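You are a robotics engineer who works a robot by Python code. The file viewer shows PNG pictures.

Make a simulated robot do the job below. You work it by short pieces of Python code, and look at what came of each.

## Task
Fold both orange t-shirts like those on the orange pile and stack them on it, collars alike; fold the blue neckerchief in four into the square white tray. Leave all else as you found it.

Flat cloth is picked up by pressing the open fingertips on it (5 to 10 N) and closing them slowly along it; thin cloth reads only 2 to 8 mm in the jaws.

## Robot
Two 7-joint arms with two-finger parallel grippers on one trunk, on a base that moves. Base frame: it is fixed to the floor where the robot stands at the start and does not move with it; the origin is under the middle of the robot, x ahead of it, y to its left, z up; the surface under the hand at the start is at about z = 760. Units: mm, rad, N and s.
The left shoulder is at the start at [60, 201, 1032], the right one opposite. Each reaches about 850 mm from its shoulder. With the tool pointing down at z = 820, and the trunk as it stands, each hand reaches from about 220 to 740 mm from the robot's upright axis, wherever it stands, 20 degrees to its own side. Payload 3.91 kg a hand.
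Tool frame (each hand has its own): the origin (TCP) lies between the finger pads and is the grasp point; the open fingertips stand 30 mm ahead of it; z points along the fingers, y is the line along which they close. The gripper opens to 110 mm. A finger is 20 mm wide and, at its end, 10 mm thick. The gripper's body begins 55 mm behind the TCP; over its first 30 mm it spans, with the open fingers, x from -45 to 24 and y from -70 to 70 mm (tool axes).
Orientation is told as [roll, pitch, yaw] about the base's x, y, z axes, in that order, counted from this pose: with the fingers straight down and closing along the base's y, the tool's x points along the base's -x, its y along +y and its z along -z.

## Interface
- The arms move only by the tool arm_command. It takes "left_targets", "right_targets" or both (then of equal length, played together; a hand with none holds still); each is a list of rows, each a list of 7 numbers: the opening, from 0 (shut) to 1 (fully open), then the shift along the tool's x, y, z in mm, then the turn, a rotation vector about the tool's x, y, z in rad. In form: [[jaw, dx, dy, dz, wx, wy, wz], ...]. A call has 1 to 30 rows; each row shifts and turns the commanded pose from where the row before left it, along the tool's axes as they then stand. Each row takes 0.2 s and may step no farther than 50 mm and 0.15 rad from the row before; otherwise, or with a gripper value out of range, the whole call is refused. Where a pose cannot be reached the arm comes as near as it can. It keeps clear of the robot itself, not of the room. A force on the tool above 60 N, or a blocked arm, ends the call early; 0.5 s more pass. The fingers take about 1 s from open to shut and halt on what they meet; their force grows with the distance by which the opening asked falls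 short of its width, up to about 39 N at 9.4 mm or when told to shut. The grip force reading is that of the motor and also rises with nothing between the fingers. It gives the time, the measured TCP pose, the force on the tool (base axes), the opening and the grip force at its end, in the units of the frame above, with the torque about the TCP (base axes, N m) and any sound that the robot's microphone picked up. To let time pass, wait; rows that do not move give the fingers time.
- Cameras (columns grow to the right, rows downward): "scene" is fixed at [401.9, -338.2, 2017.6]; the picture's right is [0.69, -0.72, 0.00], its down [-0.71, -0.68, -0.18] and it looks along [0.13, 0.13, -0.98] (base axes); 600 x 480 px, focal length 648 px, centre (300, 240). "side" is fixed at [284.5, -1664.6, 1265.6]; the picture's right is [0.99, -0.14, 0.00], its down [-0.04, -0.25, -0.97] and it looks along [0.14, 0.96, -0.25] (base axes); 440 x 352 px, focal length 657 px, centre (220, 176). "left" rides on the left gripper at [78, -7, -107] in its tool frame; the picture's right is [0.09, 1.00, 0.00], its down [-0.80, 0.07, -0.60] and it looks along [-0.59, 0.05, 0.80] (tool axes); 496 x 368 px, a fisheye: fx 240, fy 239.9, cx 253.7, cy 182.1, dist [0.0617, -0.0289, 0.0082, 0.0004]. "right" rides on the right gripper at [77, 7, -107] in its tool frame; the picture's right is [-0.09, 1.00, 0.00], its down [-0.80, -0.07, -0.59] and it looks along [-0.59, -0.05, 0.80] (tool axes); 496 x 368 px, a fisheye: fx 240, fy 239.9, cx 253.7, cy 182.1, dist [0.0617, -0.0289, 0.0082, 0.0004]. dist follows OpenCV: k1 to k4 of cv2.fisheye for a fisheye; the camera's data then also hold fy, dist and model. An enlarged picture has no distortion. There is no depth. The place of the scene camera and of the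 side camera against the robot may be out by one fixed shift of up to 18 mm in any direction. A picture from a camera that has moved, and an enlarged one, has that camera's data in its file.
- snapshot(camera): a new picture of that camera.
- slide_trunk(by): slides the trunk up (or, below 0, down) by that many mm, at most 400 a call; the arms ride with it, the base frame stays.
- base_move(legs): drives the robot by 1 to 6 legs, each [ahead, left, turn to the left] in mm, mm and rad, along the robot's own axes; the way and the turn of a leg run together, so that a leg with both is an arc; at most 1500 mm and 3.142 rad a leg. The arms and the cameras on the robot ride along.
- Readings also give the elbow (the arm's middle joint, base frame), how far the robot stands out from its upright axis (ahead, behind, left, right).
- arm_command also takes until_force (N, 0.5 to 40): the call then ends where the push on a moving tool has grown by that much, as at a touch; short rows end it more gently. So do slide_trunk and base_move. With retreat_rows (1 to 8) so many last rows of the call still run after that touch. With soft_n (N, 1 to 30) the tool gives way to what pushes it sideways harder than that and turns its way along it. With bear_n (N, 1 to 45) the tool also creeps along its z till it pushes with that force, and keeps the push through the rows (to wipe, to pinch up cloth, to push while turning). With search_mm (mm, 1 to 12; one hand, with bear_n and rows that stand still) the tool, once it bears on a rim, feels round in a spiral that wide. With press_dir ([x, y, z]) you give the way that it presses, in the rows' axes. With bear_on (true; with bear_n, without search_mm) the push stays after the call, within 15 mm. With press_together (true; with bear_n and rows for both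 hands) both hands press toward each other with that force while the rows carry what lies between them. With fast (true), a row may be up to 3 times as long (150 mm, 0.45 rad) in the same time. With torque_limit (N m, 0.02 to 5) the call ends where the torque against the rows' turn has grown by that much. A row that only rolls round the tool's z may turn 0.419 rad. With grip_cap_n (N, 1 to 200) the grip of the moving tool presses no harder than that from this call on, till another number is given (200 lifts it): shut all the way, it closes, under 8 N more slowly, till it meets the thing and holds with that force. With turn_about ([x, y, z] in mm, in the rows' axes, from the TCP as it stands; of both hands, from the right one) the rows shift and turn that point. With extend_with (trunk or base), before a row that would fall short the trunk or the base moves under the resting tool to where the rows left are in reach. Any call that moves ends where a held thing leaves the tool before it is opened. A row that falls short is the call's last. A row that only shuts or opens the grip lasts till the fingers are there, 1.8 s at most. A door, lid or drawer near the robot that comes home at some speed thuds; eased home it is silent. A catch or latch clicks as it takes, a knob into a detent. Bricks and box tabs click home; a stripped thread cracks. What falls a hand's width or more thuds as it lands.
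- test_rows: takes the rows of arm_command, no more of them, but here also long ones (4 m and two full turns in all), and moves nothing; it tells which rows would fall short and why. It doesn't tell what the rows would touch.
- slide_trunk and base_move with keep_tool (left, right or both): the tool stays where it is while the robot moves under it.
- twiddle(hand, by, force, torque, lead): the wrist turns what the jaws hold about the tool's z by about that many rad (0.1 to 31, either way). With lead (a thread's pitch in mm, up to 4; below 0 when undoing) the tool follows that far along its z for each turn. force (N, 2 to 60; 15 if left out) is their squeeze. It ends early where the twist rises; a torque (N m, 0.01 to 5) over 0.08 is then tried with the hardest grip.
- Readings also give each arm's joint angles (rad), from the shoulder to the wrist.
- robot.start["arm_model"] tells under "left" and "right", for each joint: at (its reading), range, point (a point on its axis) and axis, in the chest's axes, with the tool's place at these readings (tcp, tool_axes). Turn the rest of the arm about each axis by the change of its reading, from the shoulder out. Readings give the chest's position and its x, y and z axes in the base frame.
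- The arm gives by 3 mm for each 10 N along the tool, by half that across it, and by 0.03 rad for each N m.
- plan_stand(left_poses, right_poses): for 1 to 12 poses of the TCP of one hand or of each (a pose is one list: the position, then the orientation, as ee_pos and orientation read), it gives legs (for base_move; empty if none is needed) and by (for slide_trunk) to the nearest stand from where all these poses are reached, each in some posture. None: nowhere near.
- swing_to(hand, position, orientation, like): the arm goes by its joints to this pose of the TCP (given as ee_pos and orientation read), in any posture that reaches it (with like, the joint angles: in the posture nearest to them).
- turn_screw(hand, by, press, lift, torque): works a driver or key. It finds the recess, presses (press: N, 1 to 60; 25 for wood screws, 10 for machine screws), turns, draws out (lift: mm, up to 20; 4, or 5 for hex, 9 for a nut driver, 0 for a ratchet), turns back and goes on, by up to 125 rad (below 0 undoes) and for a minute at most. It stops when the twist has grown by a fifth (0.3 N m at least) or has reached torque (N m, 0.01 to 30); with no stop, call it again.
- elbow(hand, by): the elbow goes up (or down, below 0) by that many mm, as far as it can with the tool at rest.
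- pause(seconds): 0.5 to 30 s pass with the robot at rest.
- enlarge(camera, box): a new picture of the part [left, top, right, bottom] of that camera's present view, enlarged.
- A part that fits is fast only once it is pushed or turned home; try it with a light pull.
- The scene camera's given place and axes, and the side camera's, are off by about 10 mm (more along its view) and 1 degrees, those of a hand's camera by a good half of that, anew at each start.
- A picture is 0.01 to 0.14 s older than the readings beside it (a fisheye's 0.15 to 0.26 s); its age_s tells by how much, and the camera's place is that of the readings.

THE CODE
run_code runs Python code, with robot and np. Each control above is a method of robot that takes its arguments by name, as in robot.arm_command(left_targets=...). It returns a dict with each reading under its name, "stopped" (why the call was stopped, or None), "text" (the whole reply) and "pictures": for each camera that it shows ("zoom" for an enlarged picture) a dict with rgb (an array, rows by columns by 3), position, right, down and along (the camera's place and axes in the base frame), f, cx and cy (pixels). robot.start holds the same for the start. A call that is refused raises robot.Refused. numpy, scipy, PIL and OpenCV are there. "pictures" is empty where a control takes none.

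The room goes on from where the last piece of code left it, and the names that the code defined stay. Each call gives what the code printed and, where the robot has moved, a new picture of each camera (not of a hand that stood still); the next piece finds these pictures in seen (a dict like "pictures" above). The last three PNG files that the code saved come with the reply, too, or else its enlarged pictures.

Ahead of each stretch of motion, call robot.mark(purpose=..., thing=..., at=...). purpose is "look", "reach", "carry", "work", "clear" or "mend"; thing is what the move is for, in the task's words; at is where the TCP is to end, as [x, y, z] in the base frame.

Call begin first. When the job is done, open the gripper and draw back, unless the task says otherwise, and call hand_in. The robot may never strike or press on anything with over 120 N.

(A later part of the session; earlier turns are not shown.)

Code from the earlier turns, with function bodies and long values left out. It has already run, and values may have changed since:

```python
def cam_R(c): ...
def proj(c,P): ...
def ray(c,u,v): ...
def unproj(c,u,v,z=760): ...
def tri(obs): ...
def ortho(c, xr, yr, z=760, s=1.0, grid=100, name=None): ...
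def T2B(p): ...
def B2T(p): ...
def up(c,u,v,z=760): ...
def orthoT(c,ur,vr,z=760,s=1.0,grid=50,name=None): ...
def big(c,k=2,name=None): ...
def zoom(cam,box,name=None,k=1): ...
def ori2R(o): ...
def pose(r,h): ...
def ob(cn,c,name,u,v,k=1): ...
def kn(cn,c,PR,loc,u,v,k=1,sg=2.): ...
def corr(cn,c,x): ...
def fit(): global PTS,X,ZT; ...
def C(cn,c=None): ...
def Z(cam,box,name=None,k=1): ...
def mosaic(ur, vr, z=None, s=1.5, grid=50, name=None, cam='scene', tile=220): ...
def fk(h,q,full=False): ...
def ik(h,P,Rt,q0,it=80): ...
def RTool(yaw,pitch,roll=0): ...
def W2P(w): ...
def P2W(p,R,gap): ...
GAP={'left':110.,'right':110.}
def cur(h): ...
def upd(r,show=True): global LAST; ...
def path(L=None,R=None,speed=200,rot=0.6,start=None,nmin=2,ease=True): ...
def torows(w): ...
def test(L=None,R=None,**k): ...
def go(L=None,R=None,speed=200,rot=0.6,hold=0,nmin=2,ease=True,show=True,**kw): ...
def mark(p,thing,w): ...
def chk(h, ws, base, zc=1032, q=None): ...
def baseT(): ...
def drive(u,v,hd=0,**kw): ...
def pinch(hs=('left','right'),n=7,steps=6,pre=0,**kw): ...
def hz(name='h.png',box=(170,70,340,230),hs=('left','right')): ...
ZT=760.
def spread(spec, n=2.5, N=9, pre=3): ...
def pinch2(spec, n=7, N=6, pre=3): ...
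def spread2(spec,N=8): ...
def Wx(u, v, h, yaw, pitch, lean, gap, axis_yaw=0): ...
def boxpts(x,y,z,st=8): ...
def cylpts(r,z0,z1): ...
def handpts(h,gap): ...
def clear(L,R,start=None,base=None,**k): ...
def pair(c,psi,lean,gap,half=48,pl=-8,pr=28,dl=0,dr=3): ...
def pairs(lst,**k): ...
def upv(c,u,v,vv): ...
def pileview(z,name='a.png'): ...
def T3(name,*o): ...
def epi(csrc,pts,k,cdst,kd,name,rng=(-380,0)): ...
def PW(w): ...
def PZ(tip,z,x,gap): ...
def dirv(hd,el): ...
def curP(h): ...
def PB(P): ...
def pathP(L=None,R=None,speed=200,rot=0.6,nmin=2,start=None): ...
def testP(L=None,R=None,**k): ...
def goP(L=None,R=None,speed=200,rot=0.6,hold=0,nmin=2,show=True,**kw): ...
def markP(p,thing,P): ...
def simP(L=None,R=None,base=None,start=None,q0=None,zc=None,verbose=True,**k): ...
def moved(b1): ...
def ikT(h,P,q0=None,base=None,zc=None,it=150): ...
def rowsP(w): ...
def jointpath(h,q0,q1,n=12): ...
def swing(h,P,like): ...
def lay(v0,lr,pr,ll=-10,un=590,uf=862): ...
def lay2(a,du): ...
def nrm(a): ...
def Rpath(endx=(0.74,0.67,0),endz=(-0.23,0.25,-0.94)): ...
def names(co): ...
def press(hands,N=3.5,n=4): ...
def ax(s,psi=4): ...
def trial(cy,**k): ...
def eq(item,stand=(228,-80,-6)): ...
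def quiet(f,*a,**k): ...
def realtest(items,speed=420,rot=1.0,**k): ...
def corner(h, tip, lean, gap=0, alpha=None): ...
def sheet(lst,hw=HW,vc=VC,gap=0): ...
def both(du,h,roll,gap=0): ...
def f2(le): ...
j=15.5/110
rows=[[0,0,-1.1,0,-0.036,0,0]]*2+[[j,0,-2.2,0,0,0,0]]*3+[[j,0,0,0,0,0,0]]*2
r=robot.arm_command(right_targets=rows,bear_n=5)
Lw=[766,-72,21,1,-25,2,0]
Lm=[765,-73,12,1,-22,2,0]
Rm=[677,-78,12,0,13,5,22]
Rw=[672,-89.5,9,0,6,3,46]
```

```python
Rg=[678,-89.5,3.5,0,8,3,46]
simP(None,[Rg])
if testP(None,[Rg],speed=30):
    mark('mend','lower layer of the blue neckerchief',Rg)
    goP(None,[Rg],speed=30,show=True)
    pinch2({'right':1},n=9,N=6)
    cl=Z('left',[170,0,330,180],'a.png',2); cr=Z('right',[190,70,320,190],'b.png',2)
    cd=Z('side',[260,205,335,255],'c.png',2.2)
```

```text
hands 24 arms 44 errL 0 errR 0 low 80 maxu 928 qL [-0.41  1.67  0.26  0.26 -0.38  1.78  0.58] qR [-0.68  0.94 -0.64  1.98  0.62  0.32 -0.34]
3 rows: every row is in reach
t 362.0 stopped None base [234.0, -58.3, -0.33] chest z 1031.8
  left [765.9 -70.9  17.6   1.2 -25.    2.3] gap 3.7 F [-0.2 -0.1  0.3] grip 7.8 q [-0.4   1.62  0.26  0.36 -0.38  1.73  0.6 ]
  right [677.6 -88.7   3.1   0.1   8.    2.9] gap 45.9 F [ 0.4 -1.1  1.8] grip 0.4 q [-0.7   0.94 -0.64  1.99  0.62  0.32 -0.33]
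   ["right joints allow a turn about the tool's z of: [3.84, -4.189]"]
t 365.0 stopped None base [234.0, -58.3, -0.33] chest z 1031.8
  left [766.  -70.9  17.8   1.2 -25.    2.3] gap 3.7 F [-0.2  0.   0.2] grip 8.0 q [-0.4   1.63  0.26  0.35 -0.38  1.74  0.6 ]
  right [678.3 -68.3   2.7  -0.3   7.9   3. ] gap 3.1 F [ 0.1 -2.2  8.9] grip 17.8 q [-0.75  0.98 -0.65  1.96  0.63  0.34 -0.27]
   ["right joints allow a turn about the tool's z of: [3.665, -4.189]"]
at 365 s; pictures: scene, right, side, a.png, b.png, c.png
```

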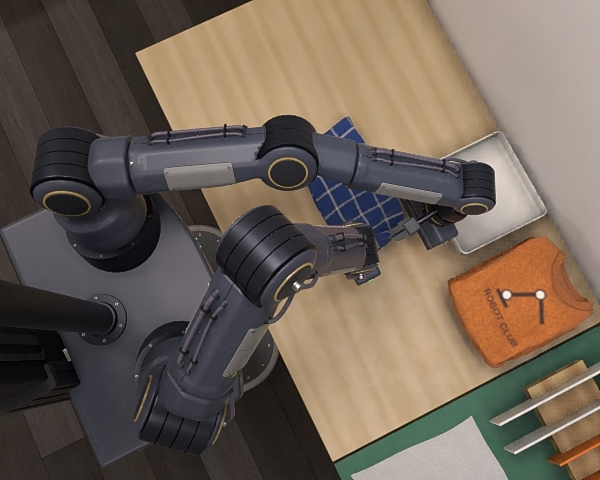

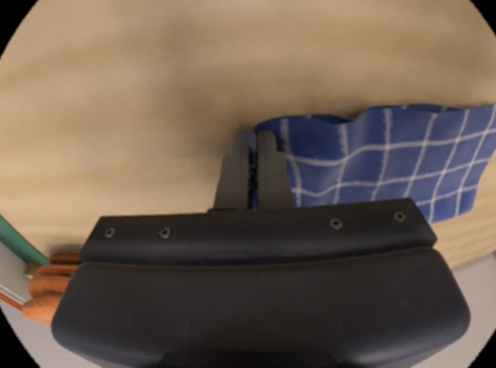

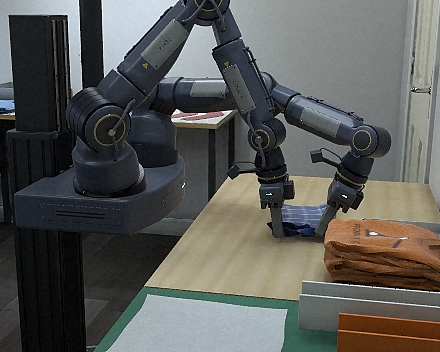

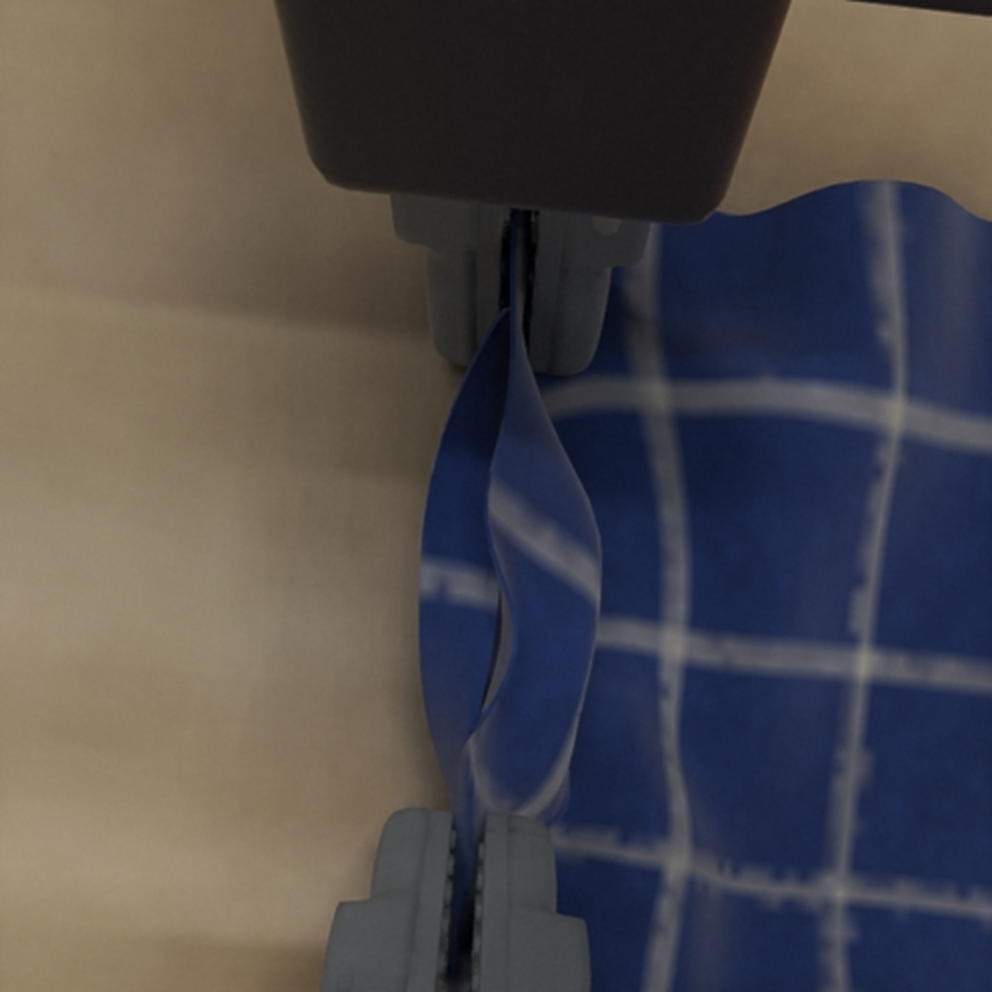

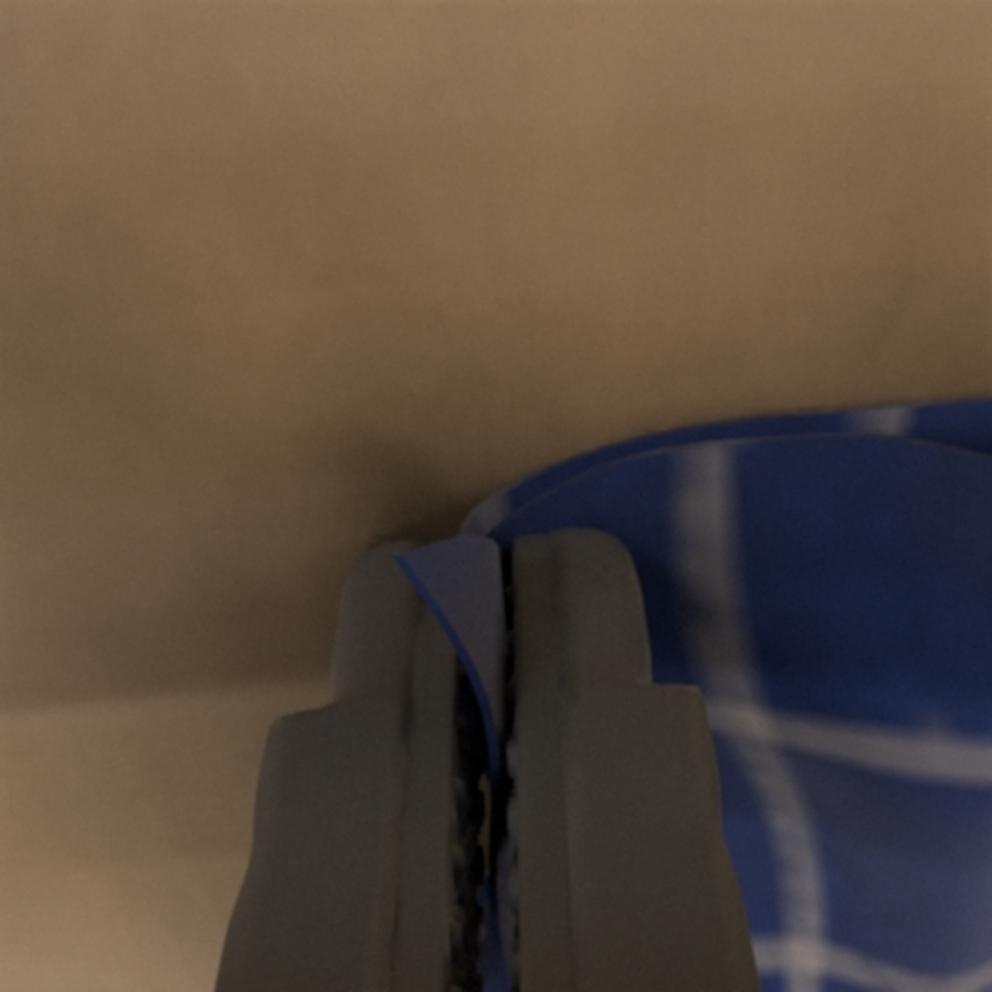

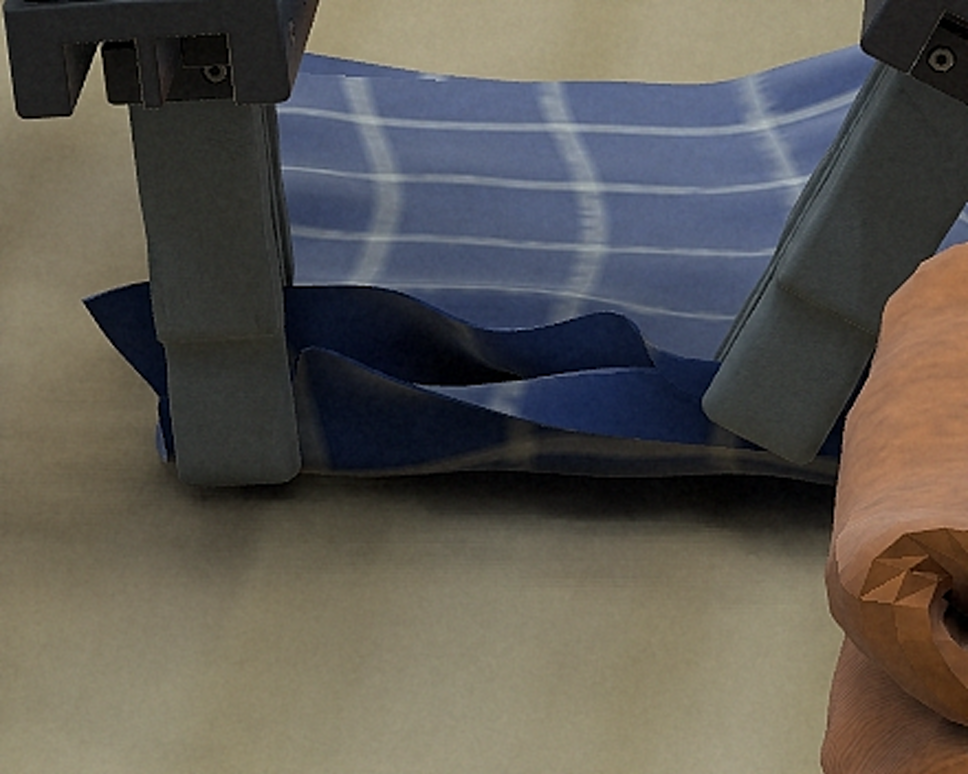

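```python
cl=Z('left',[380,30,496,230],'h.png',1.6)
cd=Z('side',[265,195,350,240],'c.png',2.2)
mosaic((620,840),(100,220),z=763,s=4,grid=20,name='m.png')
```

```text
at 365 s; pictures: h.png, c.png, m.png
```

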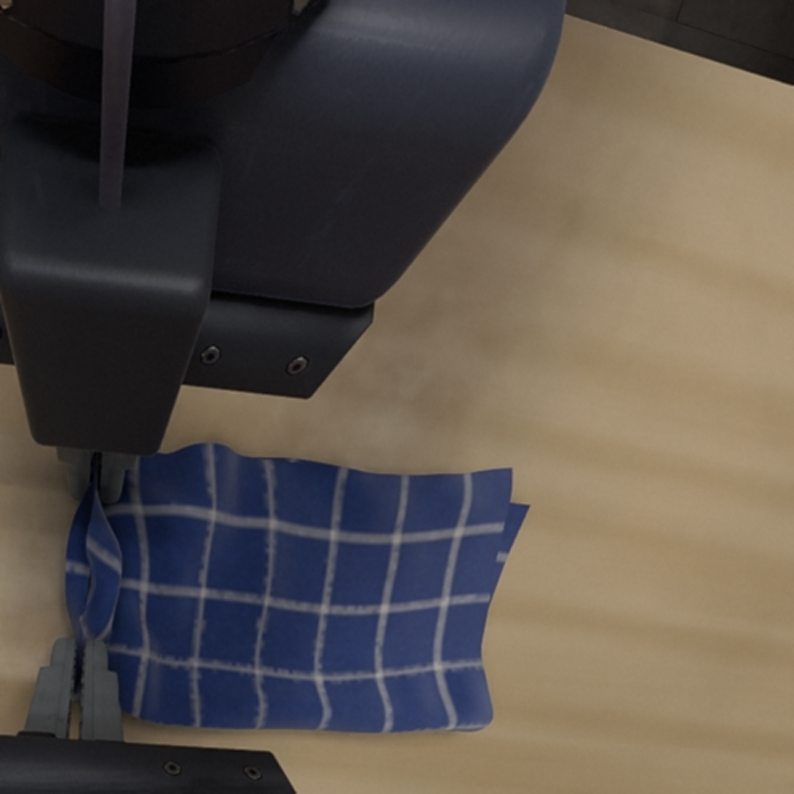

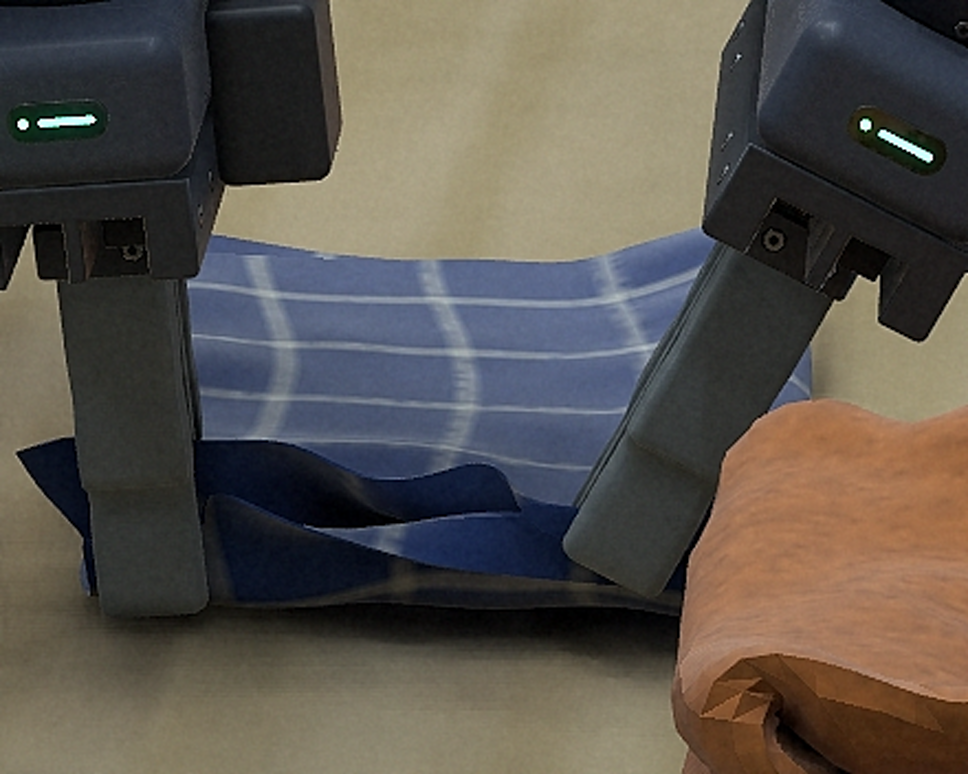

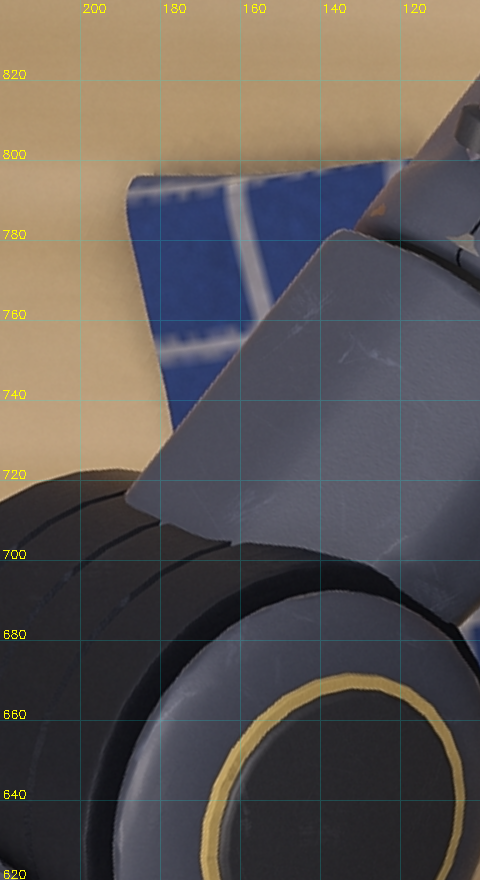

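```python
for n,p in [('top',(512,468)),('bottom',(529,505)),('mid',(488,598)),('rollend',(492,722)),('nearedge',(340,466))]:
    print(n,B2T(up(cl,p[0]/1.6,p[1]/1.6,ZT+2)) if False else up(cl,p[0]/1.6,p[1]/1.6,ZT+2))
PK=dict(half=44.5,pl=-23,pr=12,dl=4,dr=0)
F2=[((722,-55,42),0,6,0),((723,-15,86),0,16,0),((723,42,102),1,27,0),((722,102,72),2,36,0),((721,138,20),3,40,0)]
l2,r2=pairs(F2,**PK)
simP(l2,r2); print(testP(l2,r2,speed=120))
```

```text
top [645.9  159.92 762.  ]
bottom [662.64 177.44 762.  ]
mid [714.17 170.02 762.  ]
rollend [789.33 200.66 762.  ]
nearedge [656.67  59.83 762.  ]
hands 23 arms 3 errL 0 errR 0 low 38 maxu 928 qL [ 0.38  1.22  0.49  1.06 -0.17  1.35 -0.05] qR [-1.36  1.77 -1.04  1.03  0.36  1.33  0.6 ]
14 rows: left hand would fall short: row 12 (row 12: the arm would meet the other arm; short by 13.0 mm and 0.017 rad; another posture of the arm reaches the last pose; with extend_with the robot looks for a place from which the rows are in reach)
False
at 365 s; pictures: scene, side
```

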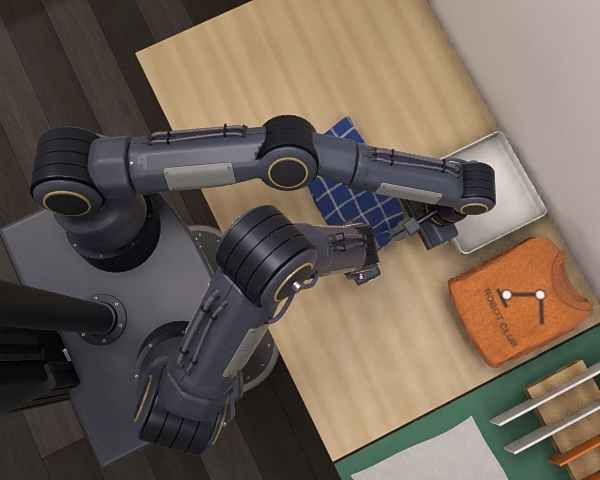

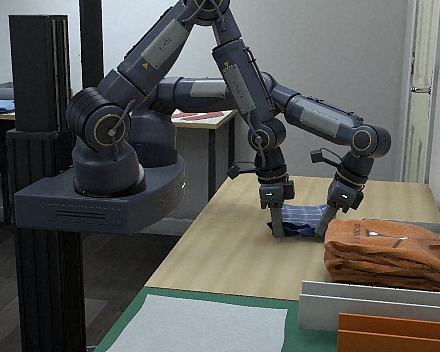

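```python
F2=[((722,-55,42),0,6,0),((723,-15,86),0,16,0),((723,42,102),1,27,0),((722,104,72),2,36,0),((722,140,20),3,40,0)]
def fold2(pl,pr,F=F2):
    L_,R_=[],[]
    for i,it in enumerate(F):
        t=min(1,(i+1)/3)
        a,b=pair(*it,half=44.5,pl=-25+(pl+25)*t,pr=8+(pr-8)*t,dl=8-6*t,dr=0)
        L_.append(a); R_.append(b)
    return L_,R_
for pl,pr in [(-20,16),(-20,20),(-25,18),(-17,20),(-28,12),(-25,22)]:
    l2,r2=fold2(pl,pr)
    print(pl,pr,quiet(testP,l2,r2,speed=120)[1][:140].strip()); simP(l2,r2)
```

```text
-20 16 15 rows: left hand would fall short: row 12 (row 12: the arm would meet the other arm; short by 13.0 mm and 0.017 rad; another posture of th
hands 23 arms -3 errL 0 errR 0 low 38 maxu 928 qL [ 0.41  1.2   0.5   1.12 -0.17  1.27 -0.05] qR [-1.41  1.77 -1.05  1.09  0.36  1.26  0.61]
-20 20 14 rows: every row is in reach
hands 23 arms -14 errL 0 errR 0 low 36 maxu 928 qL [ 0.41  1.2   0.5   1.12 -0.17  1.27 -0.05] qR [-1.47  1.79 -1.07  1.15  0.37  1.18  0.6 ]
-25 18 14 rows: left hand would fall short: row 11 (row 11: the arm would meet the other arm; short by 13.0 mm and 0.017 rad; another posture of th
hands 23 arms -12 errL 0 errR 0 low 34 maxu 929 qL [ 0.37  1.25  0.49  1.   -0.17  1.41 -0.06] qR [-1.44  1.78 -1.06  1.12  0.36  1.22  0.6 ]
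-17 20 15 rows: every row is in reach
hands 23 arms -12 errL 0 errR 0 low 36 maxu 928 qL [ 0.43  1.16  0.51  1.18 -0.17  1.19 -0.05] qR [-1.47  1.79 -1.07  1.15  0.37  1.18  0.6 ]
-28 12 14 rows: left hand would fall short: row 12 (row 12: the arm would meet the other arm; short by 13.0 mm and 0.017 rad; another posture of th
hands 23 arms -2 errL 0 errR 0 low 32 maxu 939 qL [ 0.35  1.29  0.48  0.92 -0.17  1.49 -0.06] qR [-1.35  1.76 -1.03  1.02  0.35  1.34  0.61]
-25 22 14 rows: every row is in reach
hands 23 arms -21 errL 0 errR 0 low 34 maxu 929 qL [ 0.37  1.25  0.49  1.   -0.17  1.41 -0.06] qR [-1.5   1.8  -1.08  1.18  0.38  1.15  0.6 ]
at 365 s; pictures: scene, side
```

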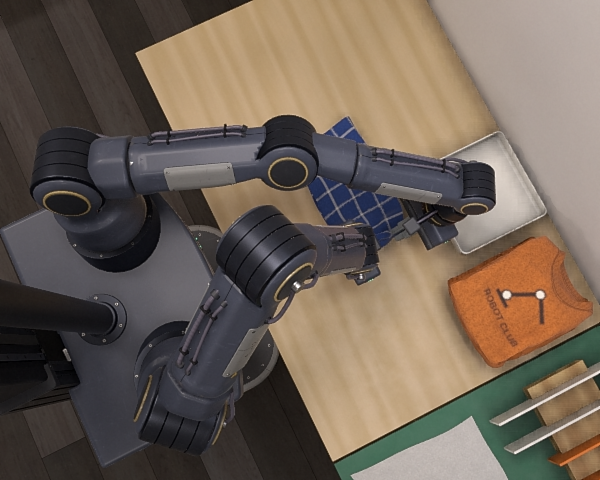

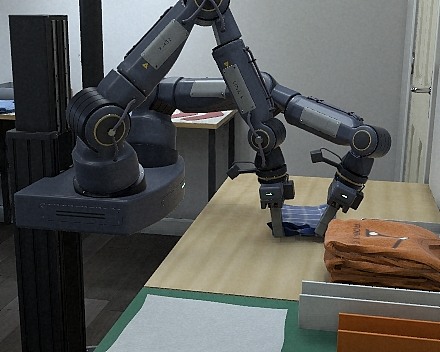

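```python
l2,r2=fold2(-20,20)
if testP(l2,r2,speed=120):
    mark('work','blue neckerchief',l2[-1])
    goP(l2,r2,speed=120)
    mosaic((620,840),(0,220),z=765,s=4,grid=20,name='m.png')
    hz(box=[140,20,380,200])
    cd=Z('side',[265,185,350,240],'c.png',2.2)
```

```text
14 rows: every row is in reach
t 369.7 stopped None base [234.0, -58.3, -0.33] chest z 1031.0
  left [766.6 141.2  23.3 -10.3 -15.6 -41.4] gap 3.7 F [-1.8  0.1  0.7] grip 7.1 q [ 0.4   1.18  0.49  1.13 -0.17  1.27 -0.05]
  right [676.3 139.5  17.4  16.2  15.2 -41.8] gap 2.7 F [ 1.8 -0.5 -0.3] grip 15.3 q [-1.36  1.64 -0.77  1.15 -0.02  1.15  0.83]
   ["left joints allow a turn about the tool's z of: [3.316, -0.873]", "right joints allow a turn about the tool's z of: [0.0, -4.363]"]
at 370 s; pictures: scene, right, left, side, m.png, h.png, c.png
```

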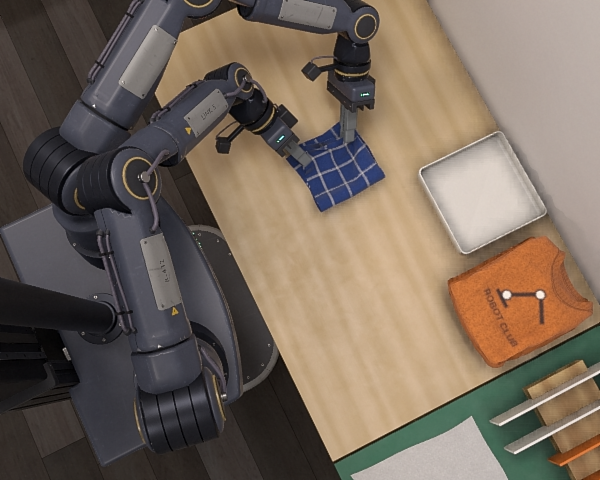

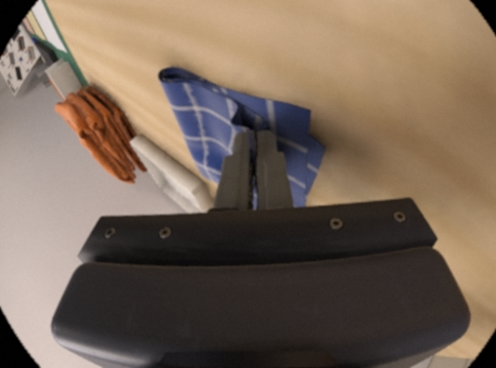

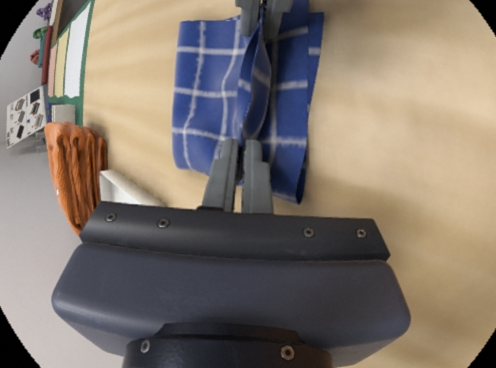

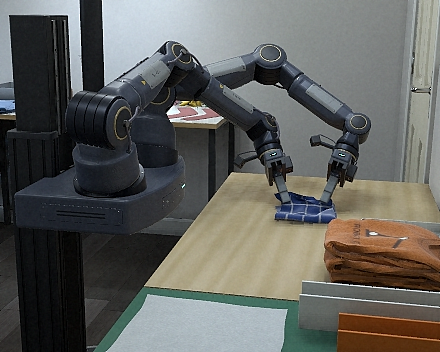

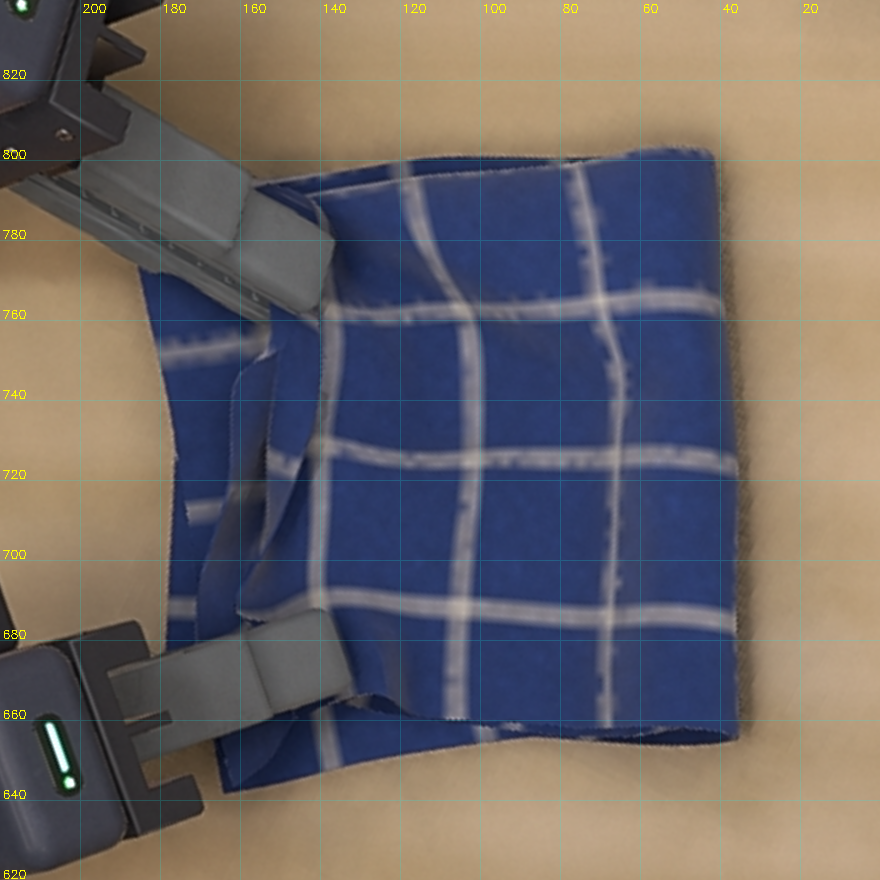

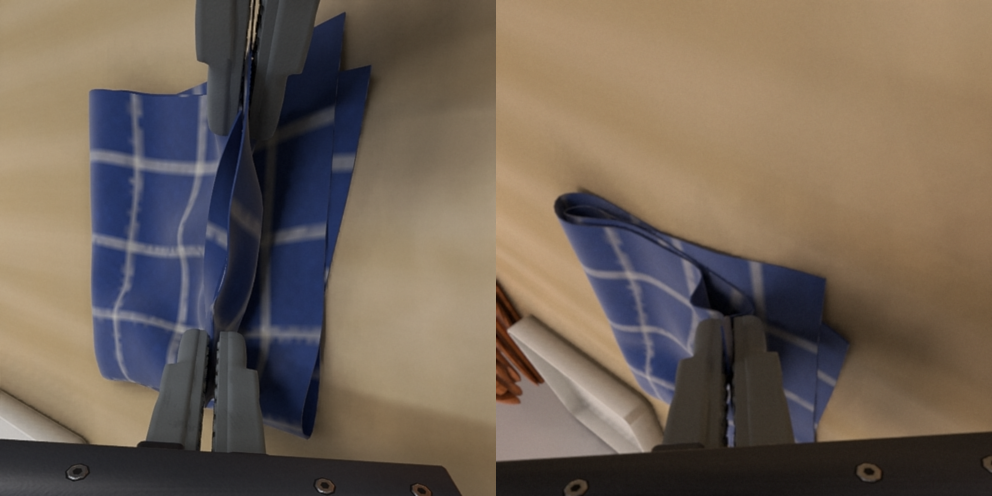

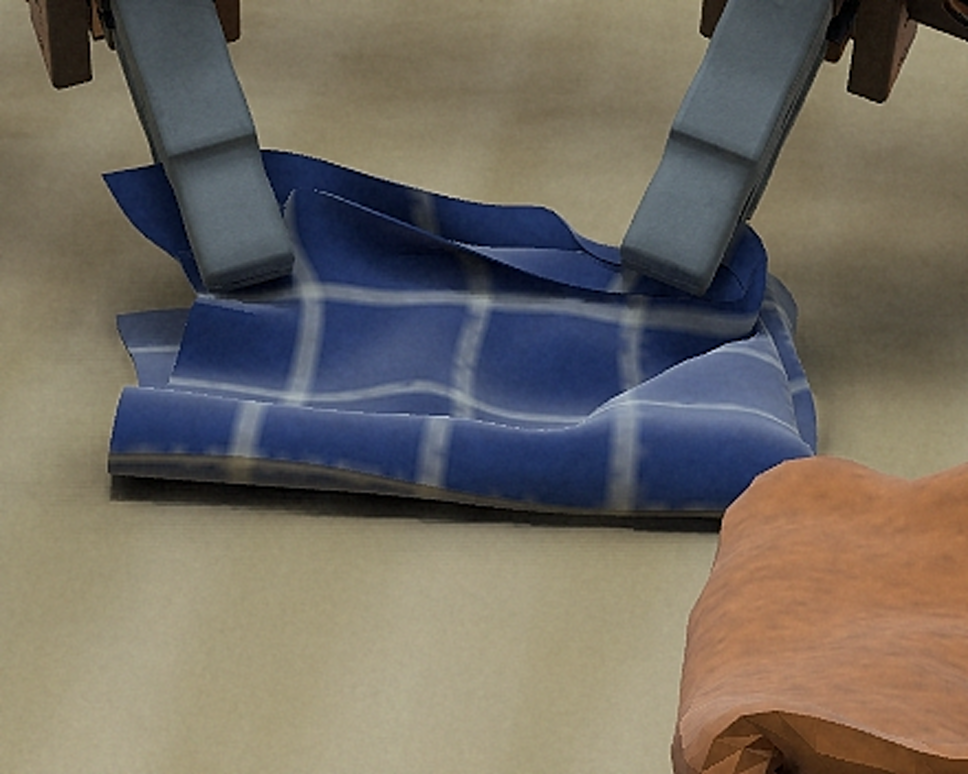

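```python
PK=dict(half=43.5,pl=-20,pr=20,dl=4,dr=0)
la,ra=pairs([((719.5,143.5,18),2,40,0)],**PK)
lb,rb=pairs([((719.5,145,21),2,40,16)],**PK)
lc,rc=pairs([((719,172,34),2,38,18),((720,168,70),2,25,18)],**PK)
if testP(la+lb+lc,ra+rb+rc,speed=80):
    mark('clear','blue neckerchief',lc[-1])
    goP(la,ra,speed=30,show=False)
    goP(lb,rb,hold=2,show=False)
    goP(lc,rc,speed=80)
    mosaic((620,840),(0,220),z=765,s=4,grid=20,name='m.png')
    hz(box=[140,0,380,190])
    cd=Z('side',[265,185,350,240],'c.png',2.2)
```

```text
7 rows: every row is in reach
t 374.2 stopped None base [234.0, -58.3, -0.33] chest z 1030.9
  left [763.7 169.7  73.9  -6.9 -18.2 -26.9] gap 18.7 F [-0.1 -0.   0.3] grip 0.1 q [ 0.28  1.01  0.4   1.17 -0.25  1.35  0.11]
  right [676.4 166.5  69.2  11.   18.1 -26.6] gap 18.7 F [ 0.4 -0.5  0.3] grip 0.0 q [-1.38  1.43 -0.77  1.26  0.07  1.03  0.79]
   ["left joints allow a turn about the tool's z of: [3.491, -1.92]", "right joints allow a turn about the tool's z of: [1.396, -4.363]"]
at 374 s; pictures: scene, right, left, side, m.png, h.png, c.png
```

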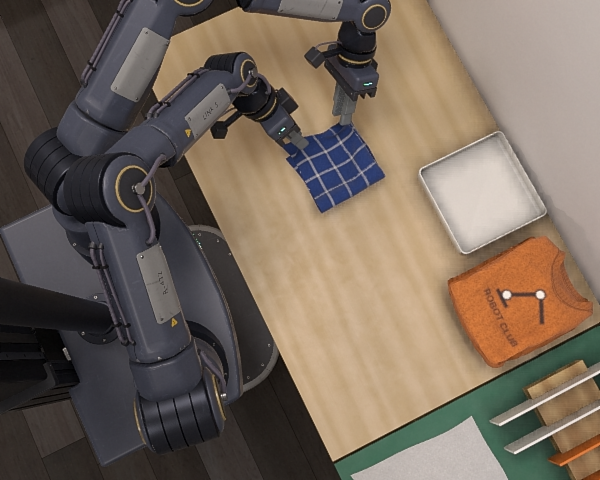

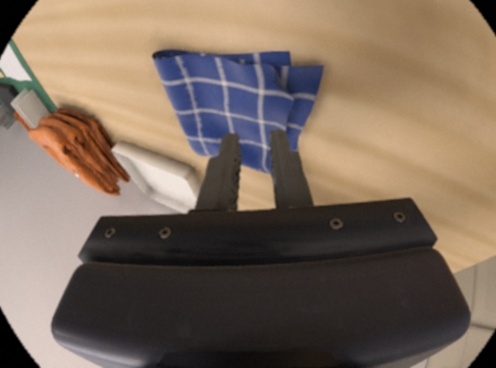

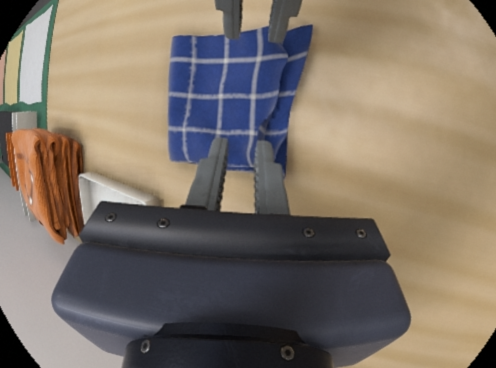

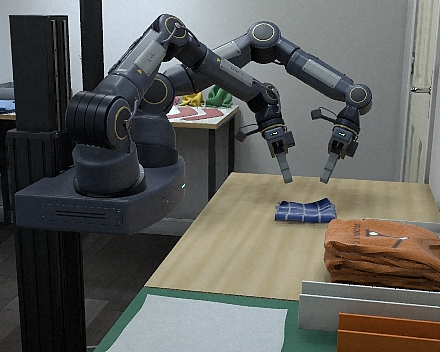

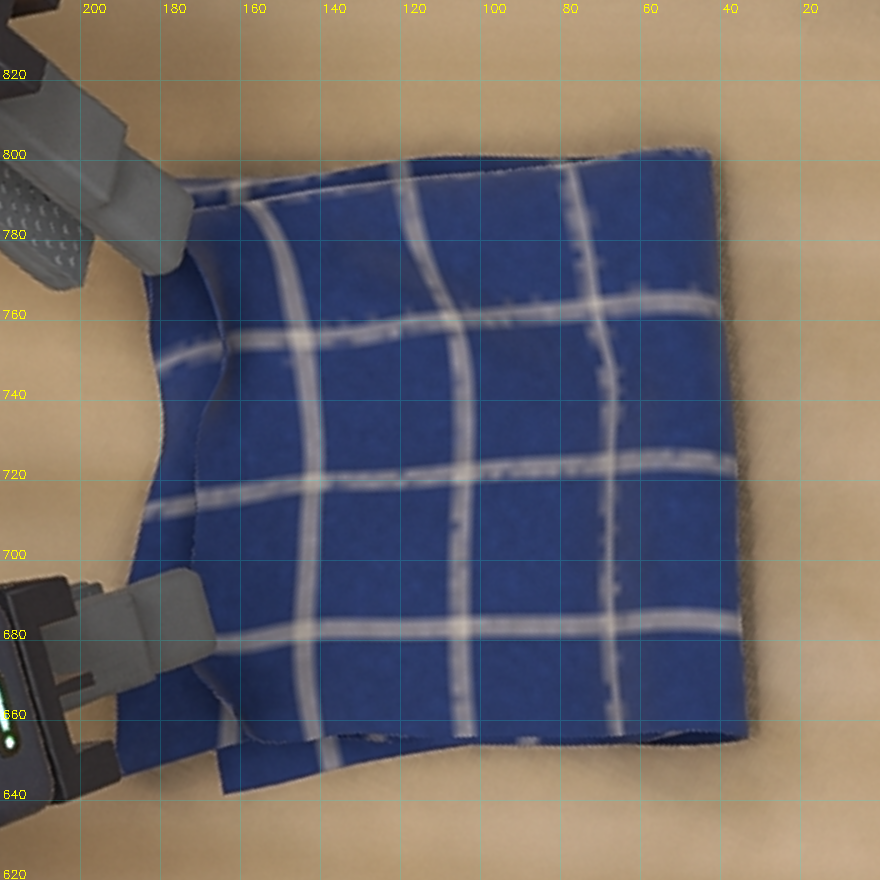

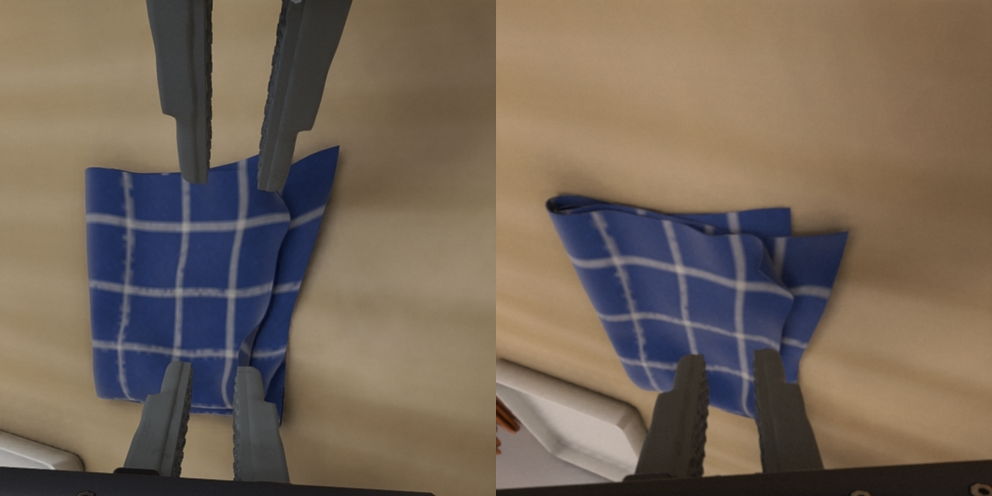

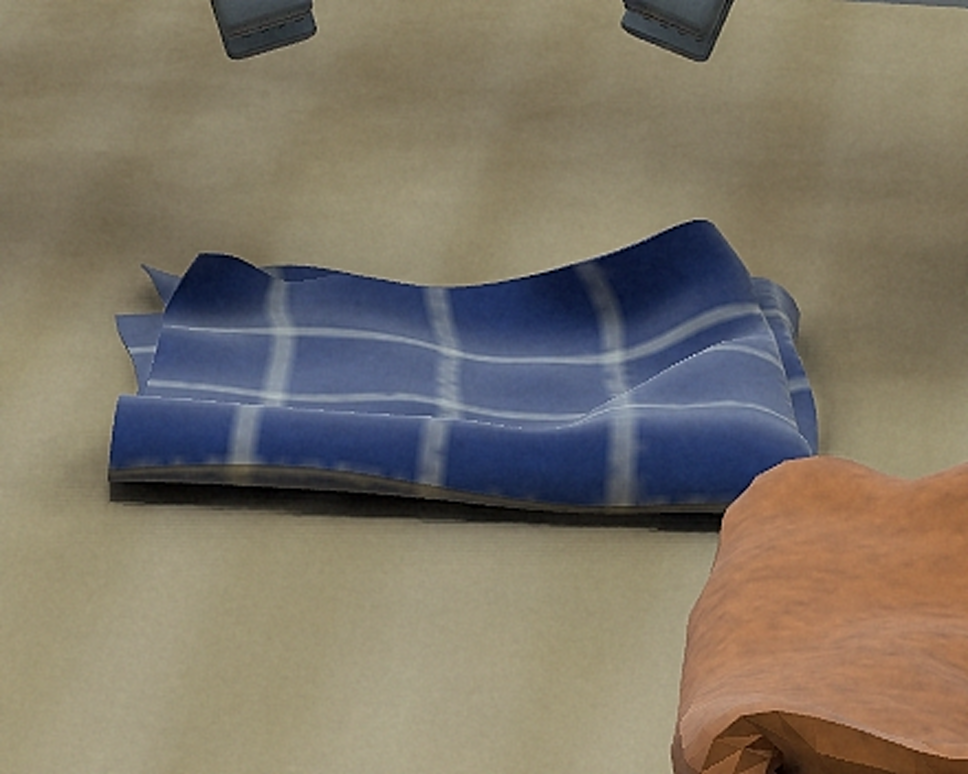

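```python
cr=Z('right',[245,40,330,125],'a.png',2)
cl=Z('left',[240,10,325,95],'b.png',2)
cs=Z('scene',[280,135,330,175],'c.png',1.6)
```

```text
at 374 s; pictures: a.png, b.png, c.png
```

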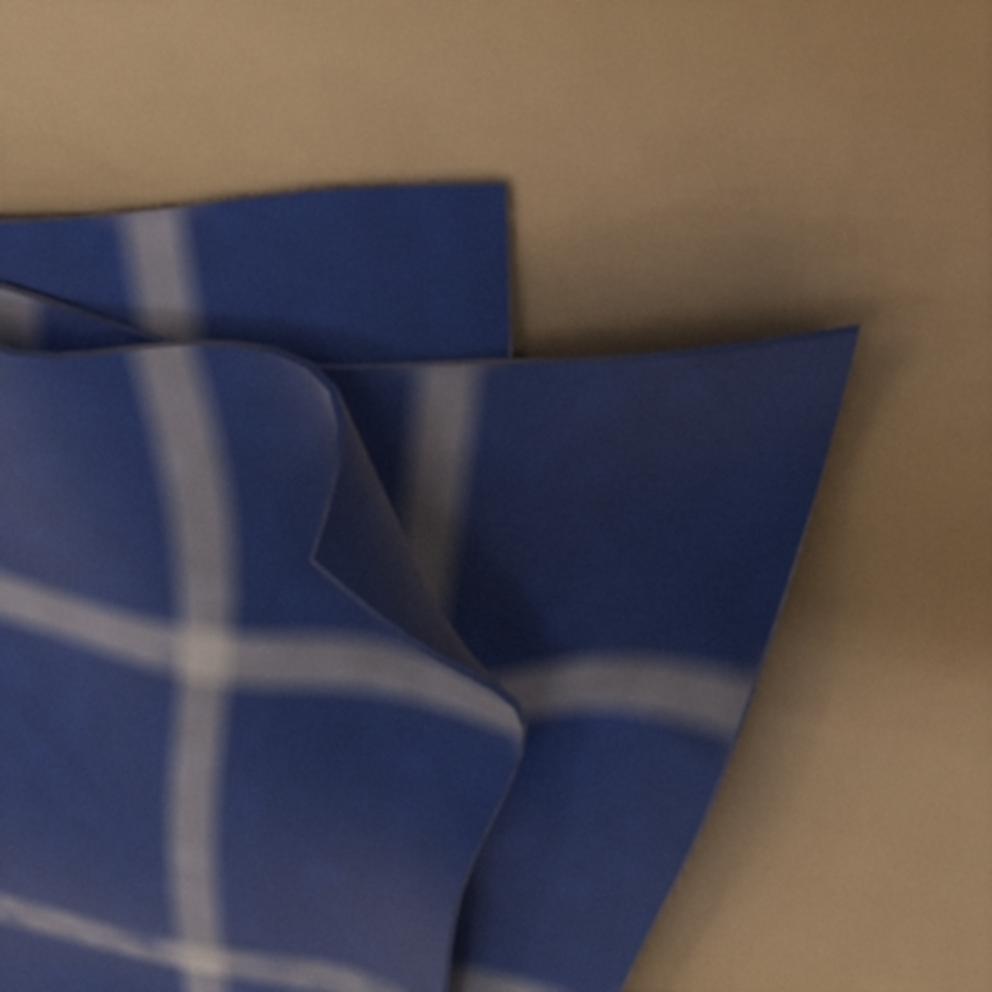

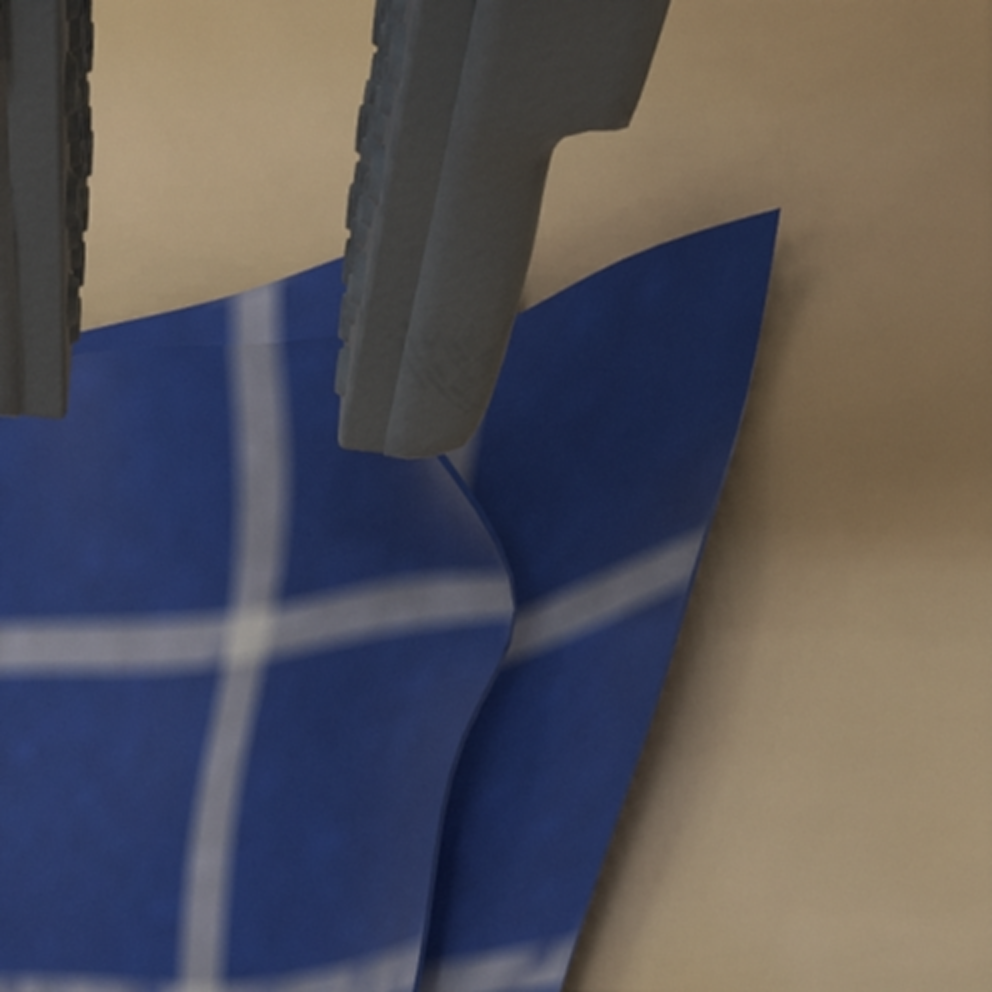

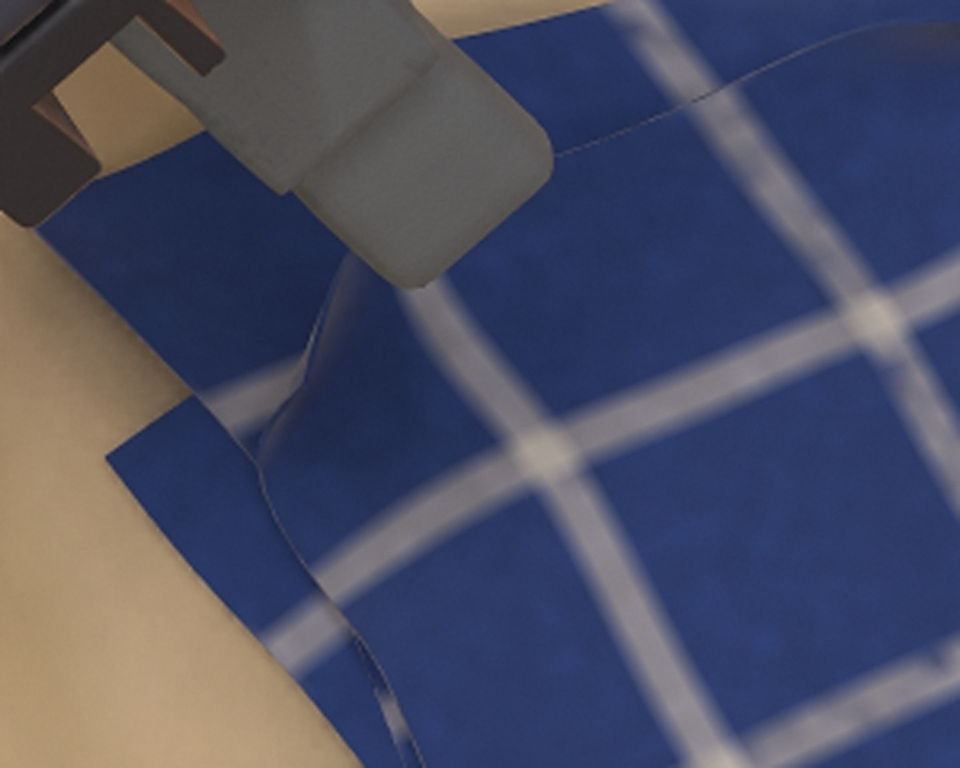

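```python
PK=dict(half=48,pl=-18,pr=16,dl=1,dr=0)
l2,r2=pairs([((719,135,50),2,8,0),((719,122,26),2,-3.5,0),((719,121,9),2,-3.5,0)],**PK)
simP(l2,r2)
if testP(l2,r2,speed=90):
    mark('work','blue neckerchief',l2[-1])
    goP(l2,r2,speed=90,show=False)
    press(['left','right'],N=4,n=5)
    spread2({'left':(72,1),'right':(72,1)},N=6)
    hz(box=[140,30,380,200])
    cd=Z('side',[265,185,350,240],'c.png',2.2)
```

```text
hands 34 arms 17 errL 0 errR 0 low 80 maxu 902 qL [-0.08  1.19  0.17  1.1  -0.49  1.31  0.52] qR [-1.07  1.16 -0.52  1.74  0.26  0.32  0.53]
7 rows: every row is in reach
t 377.4 stopped None base [234.0, -58.3, -0.33] chest z 1032.0
  left [765.3 122.5   5.3   3.  -17.8   3.8] gap 0.0 F [ 0.7 -0.2  5. ] grip 28.2 q [-0.07  1.18  0.19  1.13 -0.52  1.29  0.53]
  right [671.8 119.6   6.    1.1  16.    3.6] gap 0.0 F [-0.3 -0.1  3.6] grip 30.3 q [-1.08  1.17 -0.51  1.74  0.24  0.32  0.55]
   ["left joints allow a turn about the tool's z of: [3.84, -2.793]", "right joints allow a turn about the tool's z of: [3.142, -4.712]"]
t 380.1 stopped None base [234.0, -58.3, -0.33] chest z 1031.9
  left [763.9 158.3   7.5   3.  -18.    3.5] gap 71.7 F [ 0.2 -1.2  3.5] grip 0.5 q [-0.01  1.14  0.18  1.17 -0.52  1.28  0.48]
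  right [671.5 155.6   8.    1.2  16.2   3.1] gap 72.1 F [ 0.6 -1.2  3. ] grip 0.5 q [-1.14  1.23 -0.53  1.64  0.26  0.4   0.61]
   ["left joints allow a turn about the tool's z of: [3.665, -2.793]", "right joints allow a turn about the tool's z of: [2.967, -4.712]"]
at 380 s; pictures: scene, right, left, side, h.png, c.png
```

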